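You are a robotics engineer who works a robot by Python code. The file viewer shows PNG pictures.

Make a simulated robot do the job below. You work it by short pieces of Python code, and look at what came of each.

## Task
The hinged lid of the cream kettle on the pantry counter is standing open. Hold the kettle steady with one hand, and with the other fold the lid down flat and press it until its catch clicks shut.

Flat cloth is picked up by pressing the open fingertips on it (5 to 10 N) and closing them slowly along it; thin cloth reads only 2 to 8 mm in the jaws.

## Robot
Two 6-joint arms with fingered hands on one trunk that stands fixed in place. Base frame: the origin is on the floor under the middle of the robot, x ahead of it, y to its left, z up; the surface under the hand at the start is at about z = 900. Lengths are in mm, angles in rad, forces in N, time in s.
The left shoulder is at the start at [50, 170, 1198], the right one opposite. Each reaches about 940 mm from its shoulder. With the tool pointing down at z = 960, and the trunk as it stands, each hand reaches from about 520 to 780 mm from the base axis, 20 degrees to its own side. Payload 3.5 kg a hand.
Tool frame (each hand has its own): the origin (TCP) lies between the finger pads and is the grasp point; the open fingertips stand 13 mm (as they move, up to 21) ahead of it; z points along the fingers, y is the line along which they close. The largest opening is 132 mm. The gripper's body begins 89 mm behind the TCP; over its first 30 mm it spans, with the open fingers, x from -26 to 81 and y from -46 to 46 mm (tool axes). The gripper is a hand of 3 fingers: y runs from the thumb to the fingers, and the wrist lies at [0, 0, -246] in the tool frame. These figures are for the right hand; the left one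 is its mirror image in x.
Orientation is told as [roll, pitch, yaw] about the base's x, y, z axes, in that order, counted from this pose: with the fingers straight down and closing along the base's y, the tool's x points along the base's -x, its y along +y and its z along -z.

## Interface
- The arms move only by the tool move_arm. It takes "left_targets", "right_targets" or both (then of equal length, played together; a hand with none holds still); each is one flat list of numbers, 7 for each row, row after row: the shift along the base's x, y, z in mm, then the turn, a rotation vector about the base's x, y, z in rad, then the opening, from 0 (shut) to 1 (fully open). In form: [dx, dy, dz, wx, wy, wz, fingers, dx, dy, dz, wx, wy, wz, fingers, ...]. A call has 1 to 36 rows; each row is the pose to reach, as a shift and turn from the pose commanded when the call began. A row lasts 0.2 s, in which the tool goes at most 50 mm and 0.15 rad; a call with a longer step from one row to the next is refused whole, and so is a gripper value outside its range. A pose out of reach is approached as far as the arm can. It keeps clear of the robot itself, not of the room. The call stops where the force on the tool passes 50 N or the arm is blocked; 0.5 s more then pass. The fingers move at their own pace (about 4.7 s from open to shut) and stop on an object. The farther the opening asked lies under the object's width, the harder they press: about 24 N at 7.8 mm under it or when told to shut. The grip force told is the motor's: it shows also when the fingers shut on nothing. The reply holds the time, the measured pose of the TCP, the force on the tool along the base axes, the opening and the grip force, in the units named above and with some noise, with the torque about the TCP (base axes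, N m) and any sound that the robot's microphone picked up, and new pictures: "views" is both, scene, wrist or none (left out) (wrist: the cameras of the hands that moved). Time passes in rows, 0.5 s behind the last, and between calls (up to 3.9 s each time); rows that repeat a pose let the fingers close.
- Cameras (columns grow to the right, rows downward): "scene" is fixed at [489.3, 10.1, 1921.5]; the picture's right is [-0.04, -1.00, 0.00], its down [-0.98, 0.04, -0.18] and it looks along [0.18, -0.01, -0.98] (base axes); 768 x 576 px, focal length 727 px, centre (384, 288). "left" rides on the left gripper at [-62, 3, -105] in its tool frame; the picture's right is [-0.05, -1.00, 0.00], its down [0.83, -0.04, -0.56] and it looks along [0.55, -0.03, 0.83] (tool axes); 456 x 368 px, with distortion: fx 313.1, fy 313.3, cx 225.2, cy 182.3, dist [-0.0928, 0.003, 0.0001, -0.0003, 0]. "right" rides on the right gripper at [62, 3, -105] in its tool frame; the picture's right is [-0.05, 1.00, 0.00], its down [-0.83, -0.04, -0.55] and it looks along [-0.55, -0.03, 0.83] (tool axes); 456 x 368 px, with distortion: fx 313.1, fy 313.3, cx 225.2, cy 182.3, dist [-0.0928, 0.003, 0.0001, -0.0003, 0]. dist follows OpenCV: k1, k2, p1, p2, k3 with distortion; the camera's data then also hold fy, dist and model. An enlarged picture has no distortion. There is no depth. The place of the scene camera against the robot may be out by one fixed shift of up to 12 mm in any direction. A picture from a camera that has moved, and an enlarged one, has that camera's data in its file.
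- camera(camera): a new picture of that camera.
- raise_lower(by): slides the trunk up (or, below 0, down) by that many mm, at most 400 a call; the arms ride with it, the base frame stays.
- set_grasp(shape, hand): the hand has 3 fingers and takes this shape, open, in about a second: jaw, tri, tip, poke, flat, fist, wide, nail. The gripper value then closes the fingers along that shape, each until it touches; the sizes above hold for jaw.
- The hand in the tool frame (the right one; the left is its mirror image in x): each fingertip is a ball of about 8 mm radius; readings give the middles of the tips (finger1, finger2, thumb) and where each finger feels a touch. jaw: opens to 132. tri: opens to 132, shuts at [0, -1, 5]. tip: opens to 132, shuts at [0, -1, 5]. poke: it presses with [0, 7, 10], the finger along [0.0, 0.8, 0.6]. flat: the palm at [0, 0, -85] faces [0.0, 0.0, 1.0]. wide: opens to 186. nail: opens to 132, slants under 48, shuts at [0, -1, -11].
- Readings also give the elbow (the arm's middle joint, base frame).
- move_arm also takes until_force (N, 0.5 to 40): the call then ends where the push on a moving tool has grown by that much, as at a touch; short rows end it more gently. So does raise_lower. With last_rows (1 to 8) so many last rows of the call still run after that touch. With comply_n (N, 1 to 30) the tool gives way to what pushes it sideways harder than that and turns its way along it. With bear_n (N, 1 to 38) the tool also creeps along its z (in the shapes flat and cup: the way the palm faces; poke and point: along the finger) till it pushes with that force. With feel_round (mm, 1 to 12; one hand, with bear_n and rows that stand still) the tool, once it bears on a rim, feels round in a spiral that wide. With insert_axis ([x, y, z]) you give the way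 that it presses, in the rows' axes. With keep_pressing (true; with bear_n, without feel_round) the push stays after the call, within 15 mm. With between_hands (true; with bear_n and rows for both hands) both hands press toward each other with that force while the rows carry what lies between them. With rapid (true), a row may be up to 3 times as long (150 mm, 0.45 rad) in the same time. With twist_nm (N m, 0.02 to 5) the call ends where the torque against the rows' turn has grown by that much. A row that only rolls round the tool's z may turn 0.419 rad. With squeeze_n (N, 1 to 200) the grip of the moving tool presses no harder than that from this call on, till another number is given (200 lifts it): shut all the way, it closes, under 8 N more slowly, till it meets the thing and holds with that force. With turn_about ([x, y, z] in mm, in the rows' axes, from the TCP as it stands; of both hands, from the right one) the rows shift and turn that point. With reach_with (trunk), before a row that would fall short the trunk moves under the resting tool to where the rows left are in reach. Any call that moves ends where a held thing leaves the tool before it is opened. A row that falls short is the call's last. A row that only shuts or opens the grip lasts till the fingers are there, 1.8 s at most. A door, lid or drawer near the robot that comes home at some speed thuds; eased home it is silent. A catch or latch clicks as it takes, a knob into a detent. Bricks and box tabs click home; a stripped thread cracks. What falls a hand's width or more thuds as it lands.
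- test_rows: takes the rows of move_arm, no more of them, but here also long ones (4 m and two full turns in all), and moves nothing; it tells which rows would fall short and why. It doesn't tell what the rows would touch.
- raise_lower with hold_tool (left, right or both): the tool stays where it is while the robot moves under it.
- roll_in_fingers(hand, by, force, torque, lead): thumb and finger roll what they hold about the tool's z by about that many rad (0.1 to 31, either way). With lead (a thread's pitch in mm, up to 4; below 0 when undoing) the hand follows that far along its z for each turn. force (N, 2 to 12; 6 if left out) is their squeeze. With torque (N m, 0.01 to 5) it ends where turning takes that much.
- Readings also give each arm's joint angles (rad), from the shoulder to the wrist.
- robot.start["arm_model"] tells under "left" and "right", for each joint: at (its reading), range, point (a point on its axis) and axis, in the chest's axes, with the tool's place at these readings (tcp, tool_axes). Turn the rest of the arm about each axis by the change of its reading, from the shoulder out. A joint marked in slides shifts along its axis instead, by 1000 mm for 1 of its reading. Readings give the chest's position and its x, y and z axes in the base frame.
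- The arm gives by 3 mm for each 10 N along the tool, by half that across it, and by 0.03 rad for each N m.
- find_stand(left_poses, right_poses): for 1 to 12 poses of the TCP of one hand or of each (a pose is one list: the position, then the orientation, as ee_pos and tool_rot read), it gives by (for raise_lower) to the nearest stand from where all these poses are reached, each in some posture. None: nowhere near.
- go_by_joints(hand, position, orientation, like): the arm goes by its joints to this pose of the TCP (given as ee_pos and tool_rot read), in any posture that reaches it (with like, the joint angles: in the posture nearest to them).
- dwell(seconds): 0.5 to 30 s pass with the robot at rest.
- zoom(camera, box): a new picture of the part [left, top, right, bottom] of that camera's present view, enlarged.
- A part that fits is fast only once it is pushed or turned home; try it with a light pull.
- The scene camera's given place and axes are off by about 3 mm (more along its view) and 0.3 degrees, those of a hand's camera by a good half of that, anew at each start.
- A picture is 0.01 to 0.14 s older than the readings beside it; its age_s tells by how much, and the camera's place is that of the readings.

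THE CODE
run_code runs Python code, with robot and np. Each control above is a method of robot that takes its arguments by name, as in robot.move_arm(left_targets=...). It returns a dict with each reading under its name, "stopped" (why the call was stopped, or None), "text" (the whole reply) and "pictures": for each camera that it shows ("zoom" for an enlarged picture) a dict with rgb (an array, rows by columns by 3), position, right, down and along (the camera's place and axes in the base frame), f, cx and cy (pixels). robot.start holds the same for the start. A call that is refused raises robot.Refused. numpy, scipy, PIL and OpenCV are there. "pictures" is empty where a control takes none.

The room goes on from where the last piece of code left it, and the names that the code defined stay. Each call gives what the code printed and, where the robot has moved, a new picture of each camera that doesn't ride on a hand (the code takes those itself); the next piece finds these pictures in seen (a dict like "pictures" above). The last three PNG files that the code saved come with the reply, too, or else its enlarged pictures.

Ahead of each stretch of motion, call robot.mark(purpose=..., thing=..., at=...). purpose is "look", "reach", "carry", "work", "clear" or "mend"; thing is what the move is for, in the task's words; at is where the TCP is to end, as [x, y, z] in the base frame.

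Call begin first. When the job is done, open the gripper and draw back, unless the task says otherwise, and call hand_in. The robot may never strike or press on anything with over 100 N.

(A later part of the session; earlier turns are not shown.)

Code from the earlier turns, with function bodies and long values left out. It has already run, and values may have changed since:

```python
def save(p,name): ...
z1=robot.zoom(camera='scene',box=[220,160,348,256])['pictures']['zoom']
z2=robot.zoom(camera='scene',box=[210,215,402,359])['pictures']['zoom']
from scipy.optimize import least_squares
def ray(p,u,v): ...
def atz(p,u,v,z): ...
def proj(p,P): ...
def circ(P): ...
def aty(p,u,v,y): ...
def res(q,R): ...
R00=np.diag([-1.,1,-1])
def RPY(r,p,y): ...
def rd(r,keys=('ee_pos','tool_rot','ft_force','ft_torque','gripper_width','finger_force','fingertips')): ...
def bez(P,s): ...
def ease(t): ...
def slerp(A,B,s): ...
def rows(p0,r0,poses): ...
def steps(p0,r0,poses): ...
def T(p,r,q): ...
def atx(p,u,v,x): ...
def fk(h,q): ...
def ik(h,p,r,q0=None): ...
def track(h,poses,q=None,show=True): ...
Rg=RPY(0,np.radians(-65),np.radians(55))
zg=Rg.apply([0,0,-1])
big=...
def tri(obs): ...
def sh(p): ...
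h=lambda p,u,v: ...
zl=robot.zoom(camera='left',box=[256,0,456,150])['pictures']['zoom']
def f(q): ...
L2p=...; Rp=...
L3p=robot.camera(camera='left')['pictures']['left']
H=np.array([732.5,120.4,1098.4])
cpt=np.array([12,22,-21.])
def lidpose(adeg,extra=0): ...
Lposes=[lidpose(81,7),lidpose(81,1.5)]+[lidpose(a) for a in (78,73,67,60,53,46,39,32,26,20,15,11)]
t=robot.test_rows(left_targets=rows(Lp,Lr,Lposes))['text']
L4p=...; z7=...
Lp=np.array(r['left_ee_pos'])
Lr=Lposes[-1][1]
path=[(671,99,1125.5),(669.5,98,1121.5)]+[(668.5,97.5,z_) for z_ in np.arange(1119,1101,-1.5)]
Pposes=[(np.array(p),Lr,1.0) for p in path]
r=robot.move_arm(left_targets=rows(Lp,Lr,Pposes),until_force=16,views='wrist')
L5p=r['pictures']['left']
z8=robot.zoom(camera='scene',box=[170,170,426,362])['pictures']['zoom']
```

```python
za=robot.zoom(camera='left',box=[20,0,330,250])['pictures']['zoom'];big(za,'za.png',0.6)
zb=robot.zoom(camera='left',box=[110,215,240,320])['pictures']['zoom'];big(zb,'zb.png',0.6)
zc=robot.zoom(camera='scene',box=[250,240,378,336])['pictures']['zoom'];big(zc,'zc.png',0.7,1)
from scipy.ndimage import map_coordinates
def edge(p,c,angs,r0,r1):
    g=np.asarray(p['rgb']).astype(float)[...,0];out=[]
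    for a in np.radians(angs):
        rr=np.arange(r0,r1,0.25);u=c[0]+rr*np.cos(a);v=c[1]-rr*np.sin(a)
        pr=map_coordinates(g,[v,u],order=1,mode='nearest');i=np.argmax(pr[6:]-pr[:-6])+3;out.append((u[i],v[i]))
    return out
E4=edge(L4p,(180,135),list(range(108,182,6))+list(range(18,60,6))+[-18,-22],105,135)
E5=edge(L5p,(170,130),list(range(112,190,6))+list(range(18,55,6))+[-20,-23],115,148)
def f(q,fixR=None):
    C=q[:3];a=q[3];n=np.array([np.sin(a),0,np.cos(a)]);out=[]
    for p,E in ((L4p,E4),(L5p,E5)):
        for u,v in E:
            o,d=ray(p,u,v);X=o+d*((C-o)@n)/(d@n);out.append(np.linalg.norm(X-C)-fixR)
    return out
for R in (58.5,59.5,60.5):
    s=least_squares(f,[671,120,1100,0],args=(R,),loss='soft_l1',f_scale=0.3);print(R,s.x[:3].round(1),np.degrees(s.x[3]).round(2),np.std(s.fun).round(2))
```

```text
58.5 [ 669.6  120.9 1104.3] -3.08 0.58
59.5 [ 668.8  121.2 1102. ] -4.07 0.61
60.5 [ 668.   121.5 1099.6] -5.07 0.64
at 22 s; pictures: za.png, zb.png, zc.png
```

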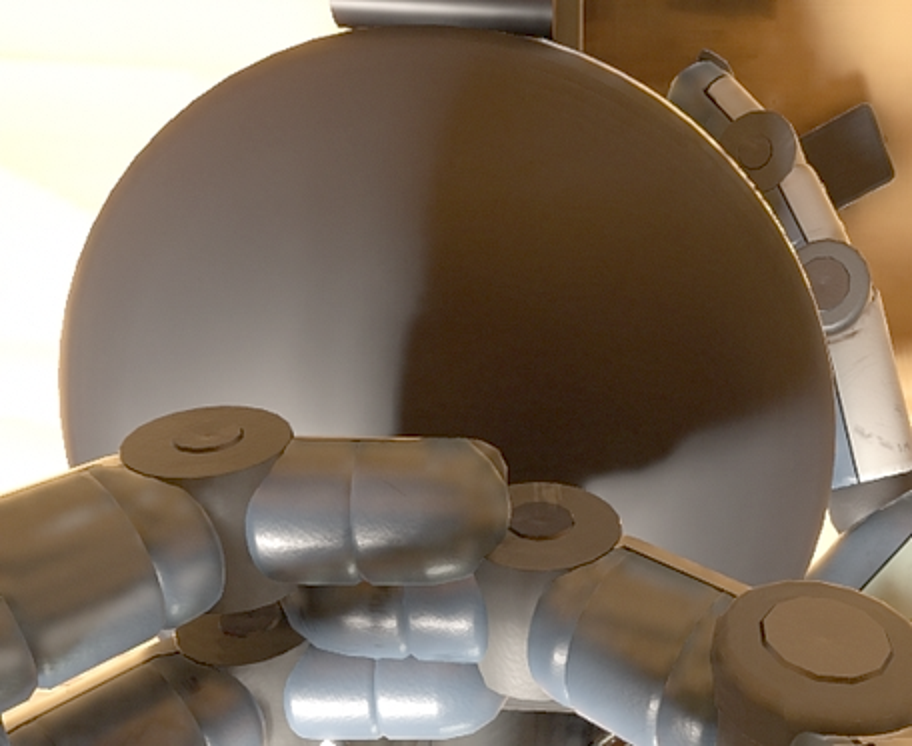

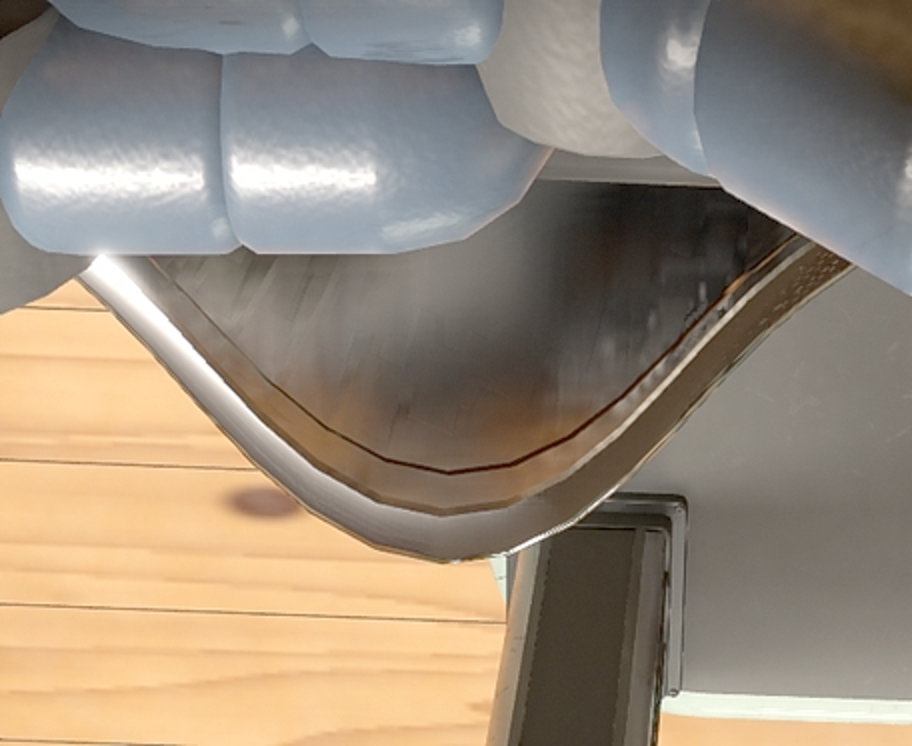

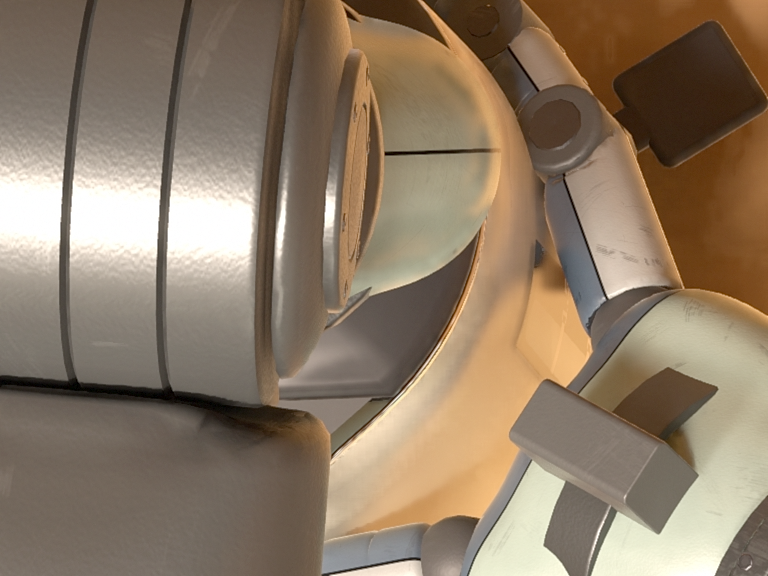

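```python
print('spout tip',tri([h(zb,450,561),(sh(z2),283,502)]))
o,d=ray(*h(zb,630,183))
for zz in (1096,1098,1100,1102,1104,1106):
    print(zz,(o+d*(zz-o[2])/d[2]).round(1),atz(sh(zc),320,399,zz).round(1))
for zz in (1094,1096,1098,1100):
    print('sp',zz,atz(*h(zb,450,561),zz).round(1),atz(sh(z2),283,502,zz).round(1))
```

```text
spout tip (array([ 590.1,  120.3, 1100.2]), [0.2, 0.2])
1096 [ 622.1  107.1 1096. ] [ 628.7   94.5 1096. ]
1098 [ 623.4  107.  1098. ] [ 628.4   94.3 1098. ]
1100 [ 624.7  106.9 1100. ] [ 628.1   94.1 1100. ]
1102 [ 625.9  106.7 1102. ] [ 627.8   93.9 1102. ]
1104 [ 627.2  106.6 1104. ] [ 627.5   93.7 1104. ]
1106 [ 628.5  106.5 1106. ] [ 627.1   93.4 1106. ]
sp 1094 [ 584.6  121.1 1094. ] [ 590.8  121.3 1094. ]
sp 1096 [ 586.4  120.8 1096. ] [ 590.6  121.  1096. ]
sp 1098 [ 588.2  120.4 1098. ] [ 590.4  120.8 1098. ]
sp 1100 [ 590.   120.1 1100. ] [ 590.2  120.5 1100. ]
at 22 s; pictures: none, as the robot has not moved
```

```python
Lp=np.array(r['left_ee_pos']);Rp=np.array(r['right_ee_pos'])
N=18;L3=np.array([655.,265,1200]);R3=Rp-120*zg
Lposes=[(bez([Lp,Lp+[0,5,65],L3],ease(min(1,i/14))),Lr,1.0) for i in range(1,N+1)]
Rposes=[(Rp+(R3-Rp)*ease(np.clip((i-8)/10,0,1)),Rg,0.0 if i<=2 else 1.0) for i in range(1,N+1)]
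t=robot.test_rows(left_targets=rows(Lp,Lr,Lposes),right_targets=rows(Rp,Rg,Rposes))['text'];print(t)
if 'fall short' not in t:
    robot.mark(purpose='clear',thing='cream kettle',at=[float(x) for x in R3])
    r=robot.move_arm(left_targets=rows(Lp,Lr,Lposes),right_targets=rows(Rp,Rg,Rposes),views='wrist')
    print(r['text'])
    big(r['pictures']['left'],'l.png')
    zr2=robot.zoom(camera='right',box=[130,140,360,325])['pictures']['zoom'];big(zr2,'zr.png',0.7)
    z9=robot.zoom(camera='scene',box=[210,215,402,359])['pictures']['zoom']; save(z9,'z9.png')
```

```text
every row is in reach
left fingertips at the last pose, as now bent (base frame): [[663.0, 283.0, 1223.0], [640.0, 283.0, 1218.0], [652.0, 293.0, 1219.0]]
right fingertips at the last pose, as now bent (base frame): [[544.0, 69.0, 1038.0], [551.0, 77.0, 1060.0], [671.0, -13.0, 1049.0]]
clock: 25.6
left_ee_pos: [656.1, 264.3, 1199.2]
left_tool_rot: [-0.002, -0.214, -0.001]
left_ft_force: [-0.2, -0.2, 0.6]
left_ft_torque: [0.03, -0.01, 0.01]
left_gripper_width: 0.0
left_finger_force: 0.0
left_shape: poke
left_fingertips: [[-12.0, 18.2, -21.7], [12.3, 18.3, -22.0], [0.3, 28.5, -18.9]]
left_joint angles: [0.168, 1.979, 0.0, 0.192, 0.035, -1.768, 1.414]
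left_elbow: [512.4, 247.6, 1402.8]
right_ee_pos: [606.7, 26.2, 1049.7]
right_tool_rot: [0.011, -1.132, 0.958]
right_ft_force: [0.1, 0.5, 0.5]
right_ft_torque: [0.0, 0.0, 0.01]
right_gripper_width: 185.7
right_finger_force: 0.0
right_shape: wide
right_fingertips: [[11.8, 102.0, -13.0], [-12.0, 103.2, -12.6], [0.5, -101.2, -16.4]]
right_joint angles: [-0.031, 1.47, 0.0, 0.012, 1.105, -0.956, -2.943]
right_elbow: [381.1, -159.5, 1165.3]
left joints allow a turn about the tool's z of: [4.363, -1.571]
right joints allow a turn about the tool's z of: [5.934, 0.0]
trunk travel left (down, up): [-684.0, 26.0]
chest position: [0.4, 0.3, 1197.5]
chest axes: [[1.0, 0.0, -0.0001], [0.0, 1.0, -0.0001], [0.0001, 0.0001, 1.0]]
at 26 s; pictures: scene, l.png, zr.png, z9.png
```

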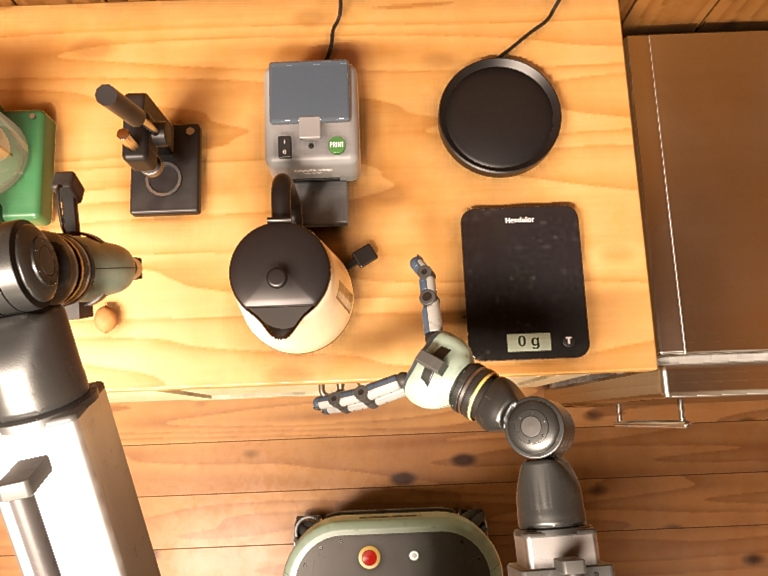

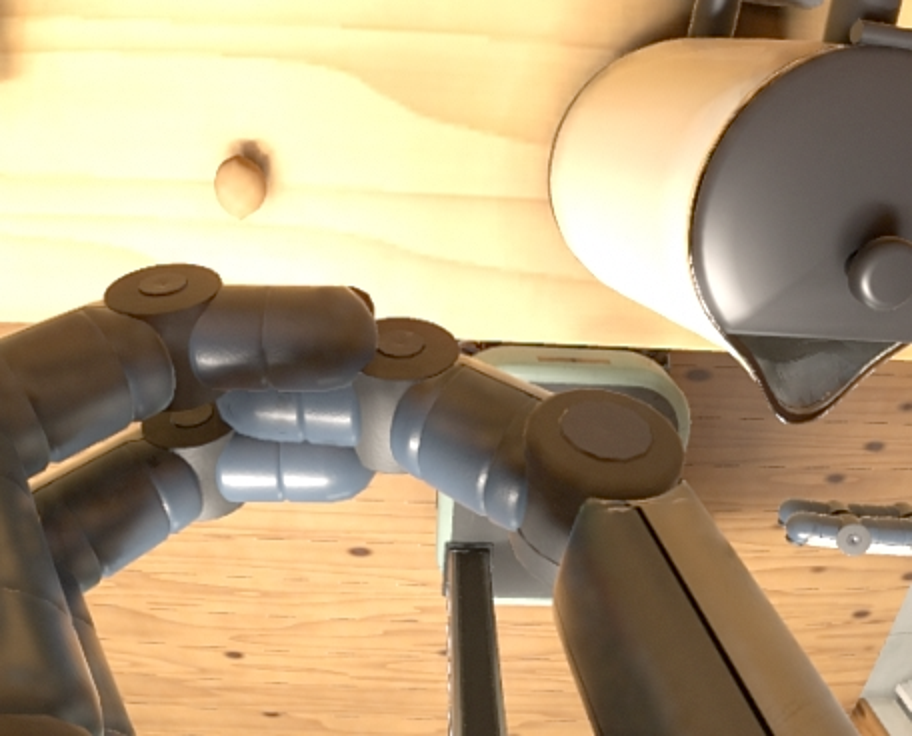

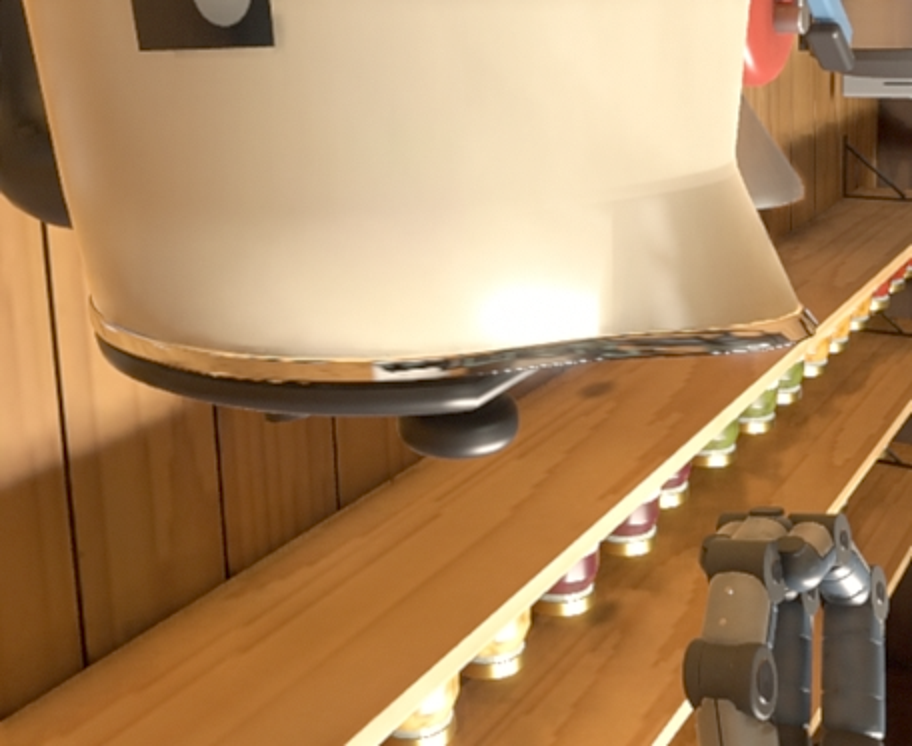

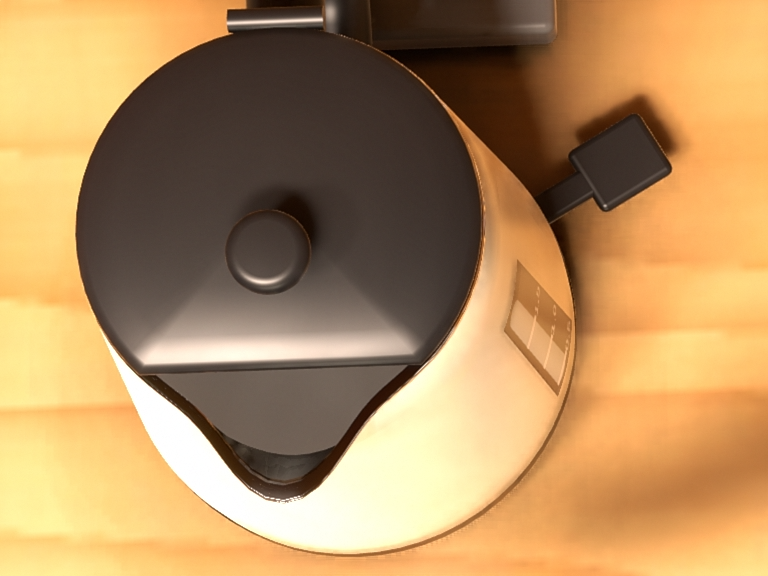

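```python
a=robot.zoom(camera='right',box=[205,200,295,273])['pictures']['zoom'];big(a,'a.png',0.6)
b=robot.zoom(camera='right',box=[145,195,235,268])['pictures']['zoom'];big(b,'b.png',0.6)
c=robot.zoom(camera='left',box=[310,80,456,198])['pictures']['zoom'];big(c,'c.png',0.7)
```

```text
at 26 s; pictures: a.png, b.png, c.png
```

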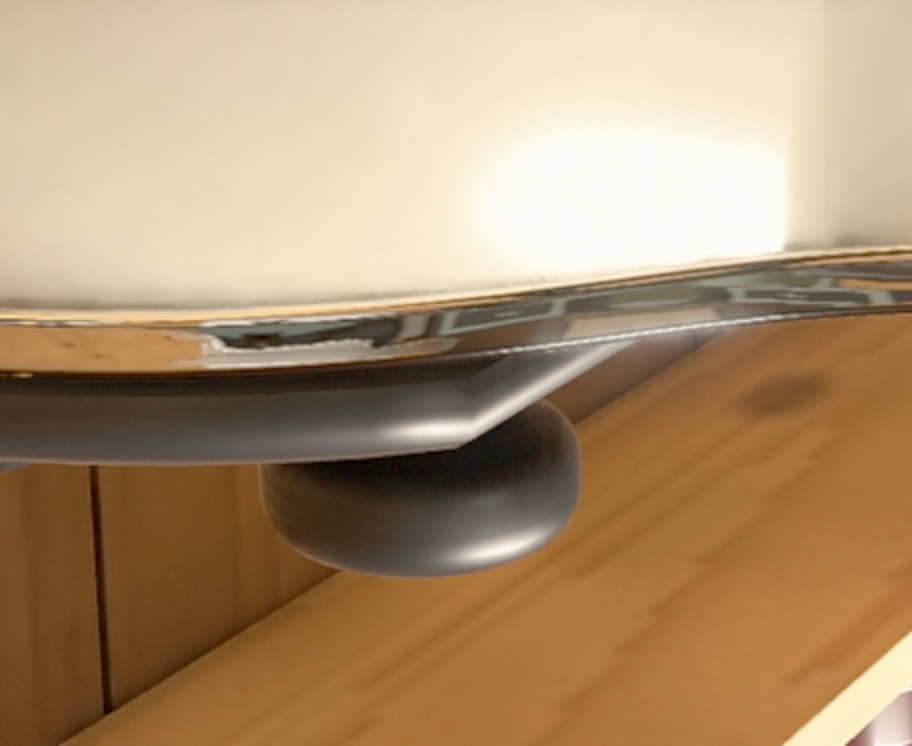

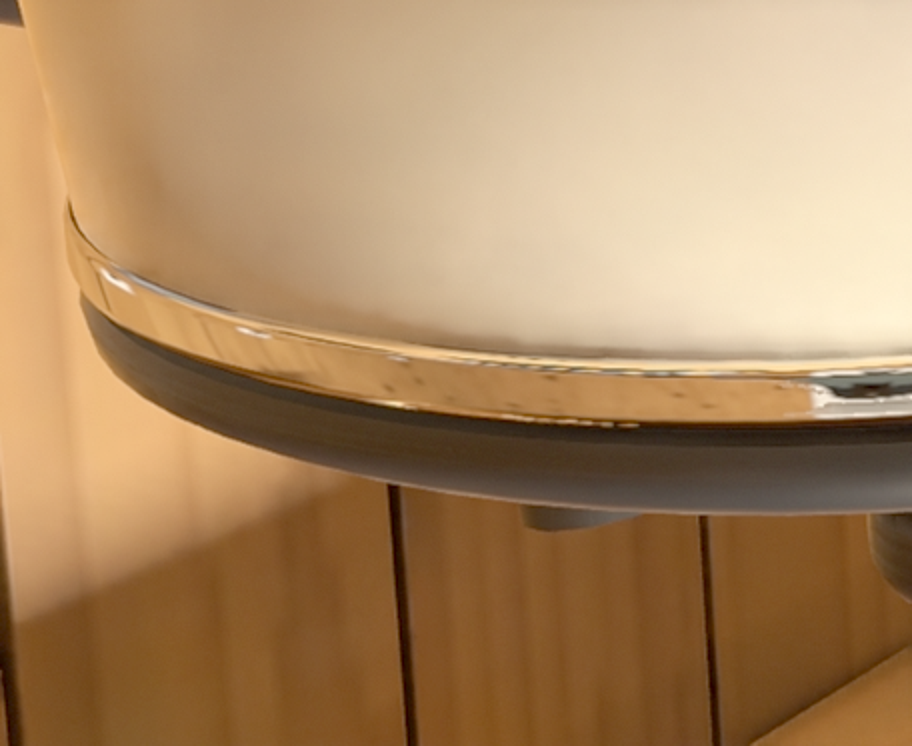

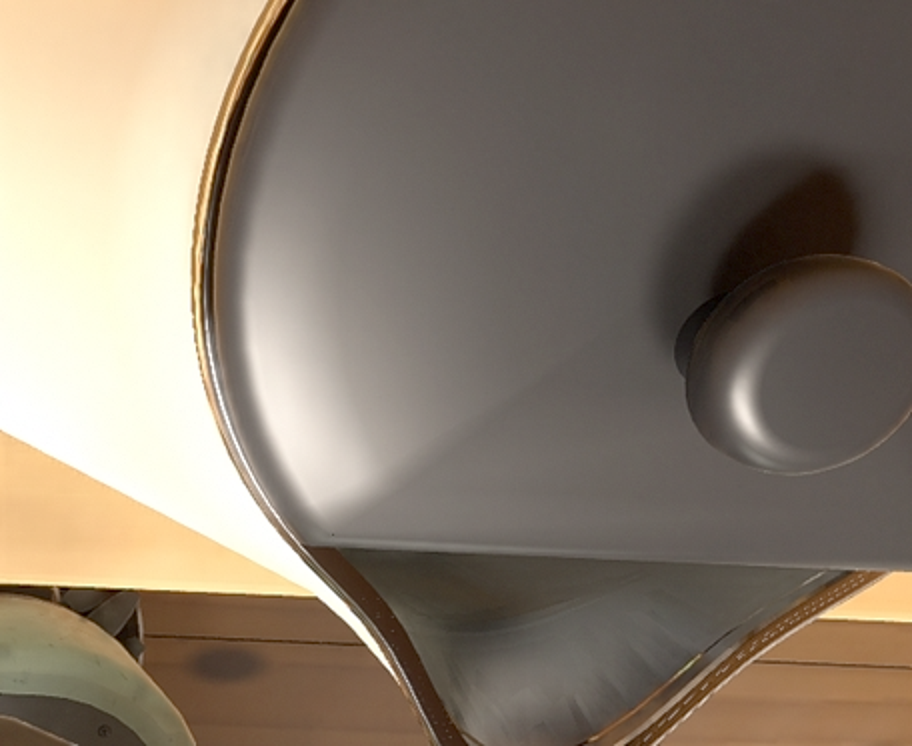

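Request:
hand_in()

```text
Handed in.
```

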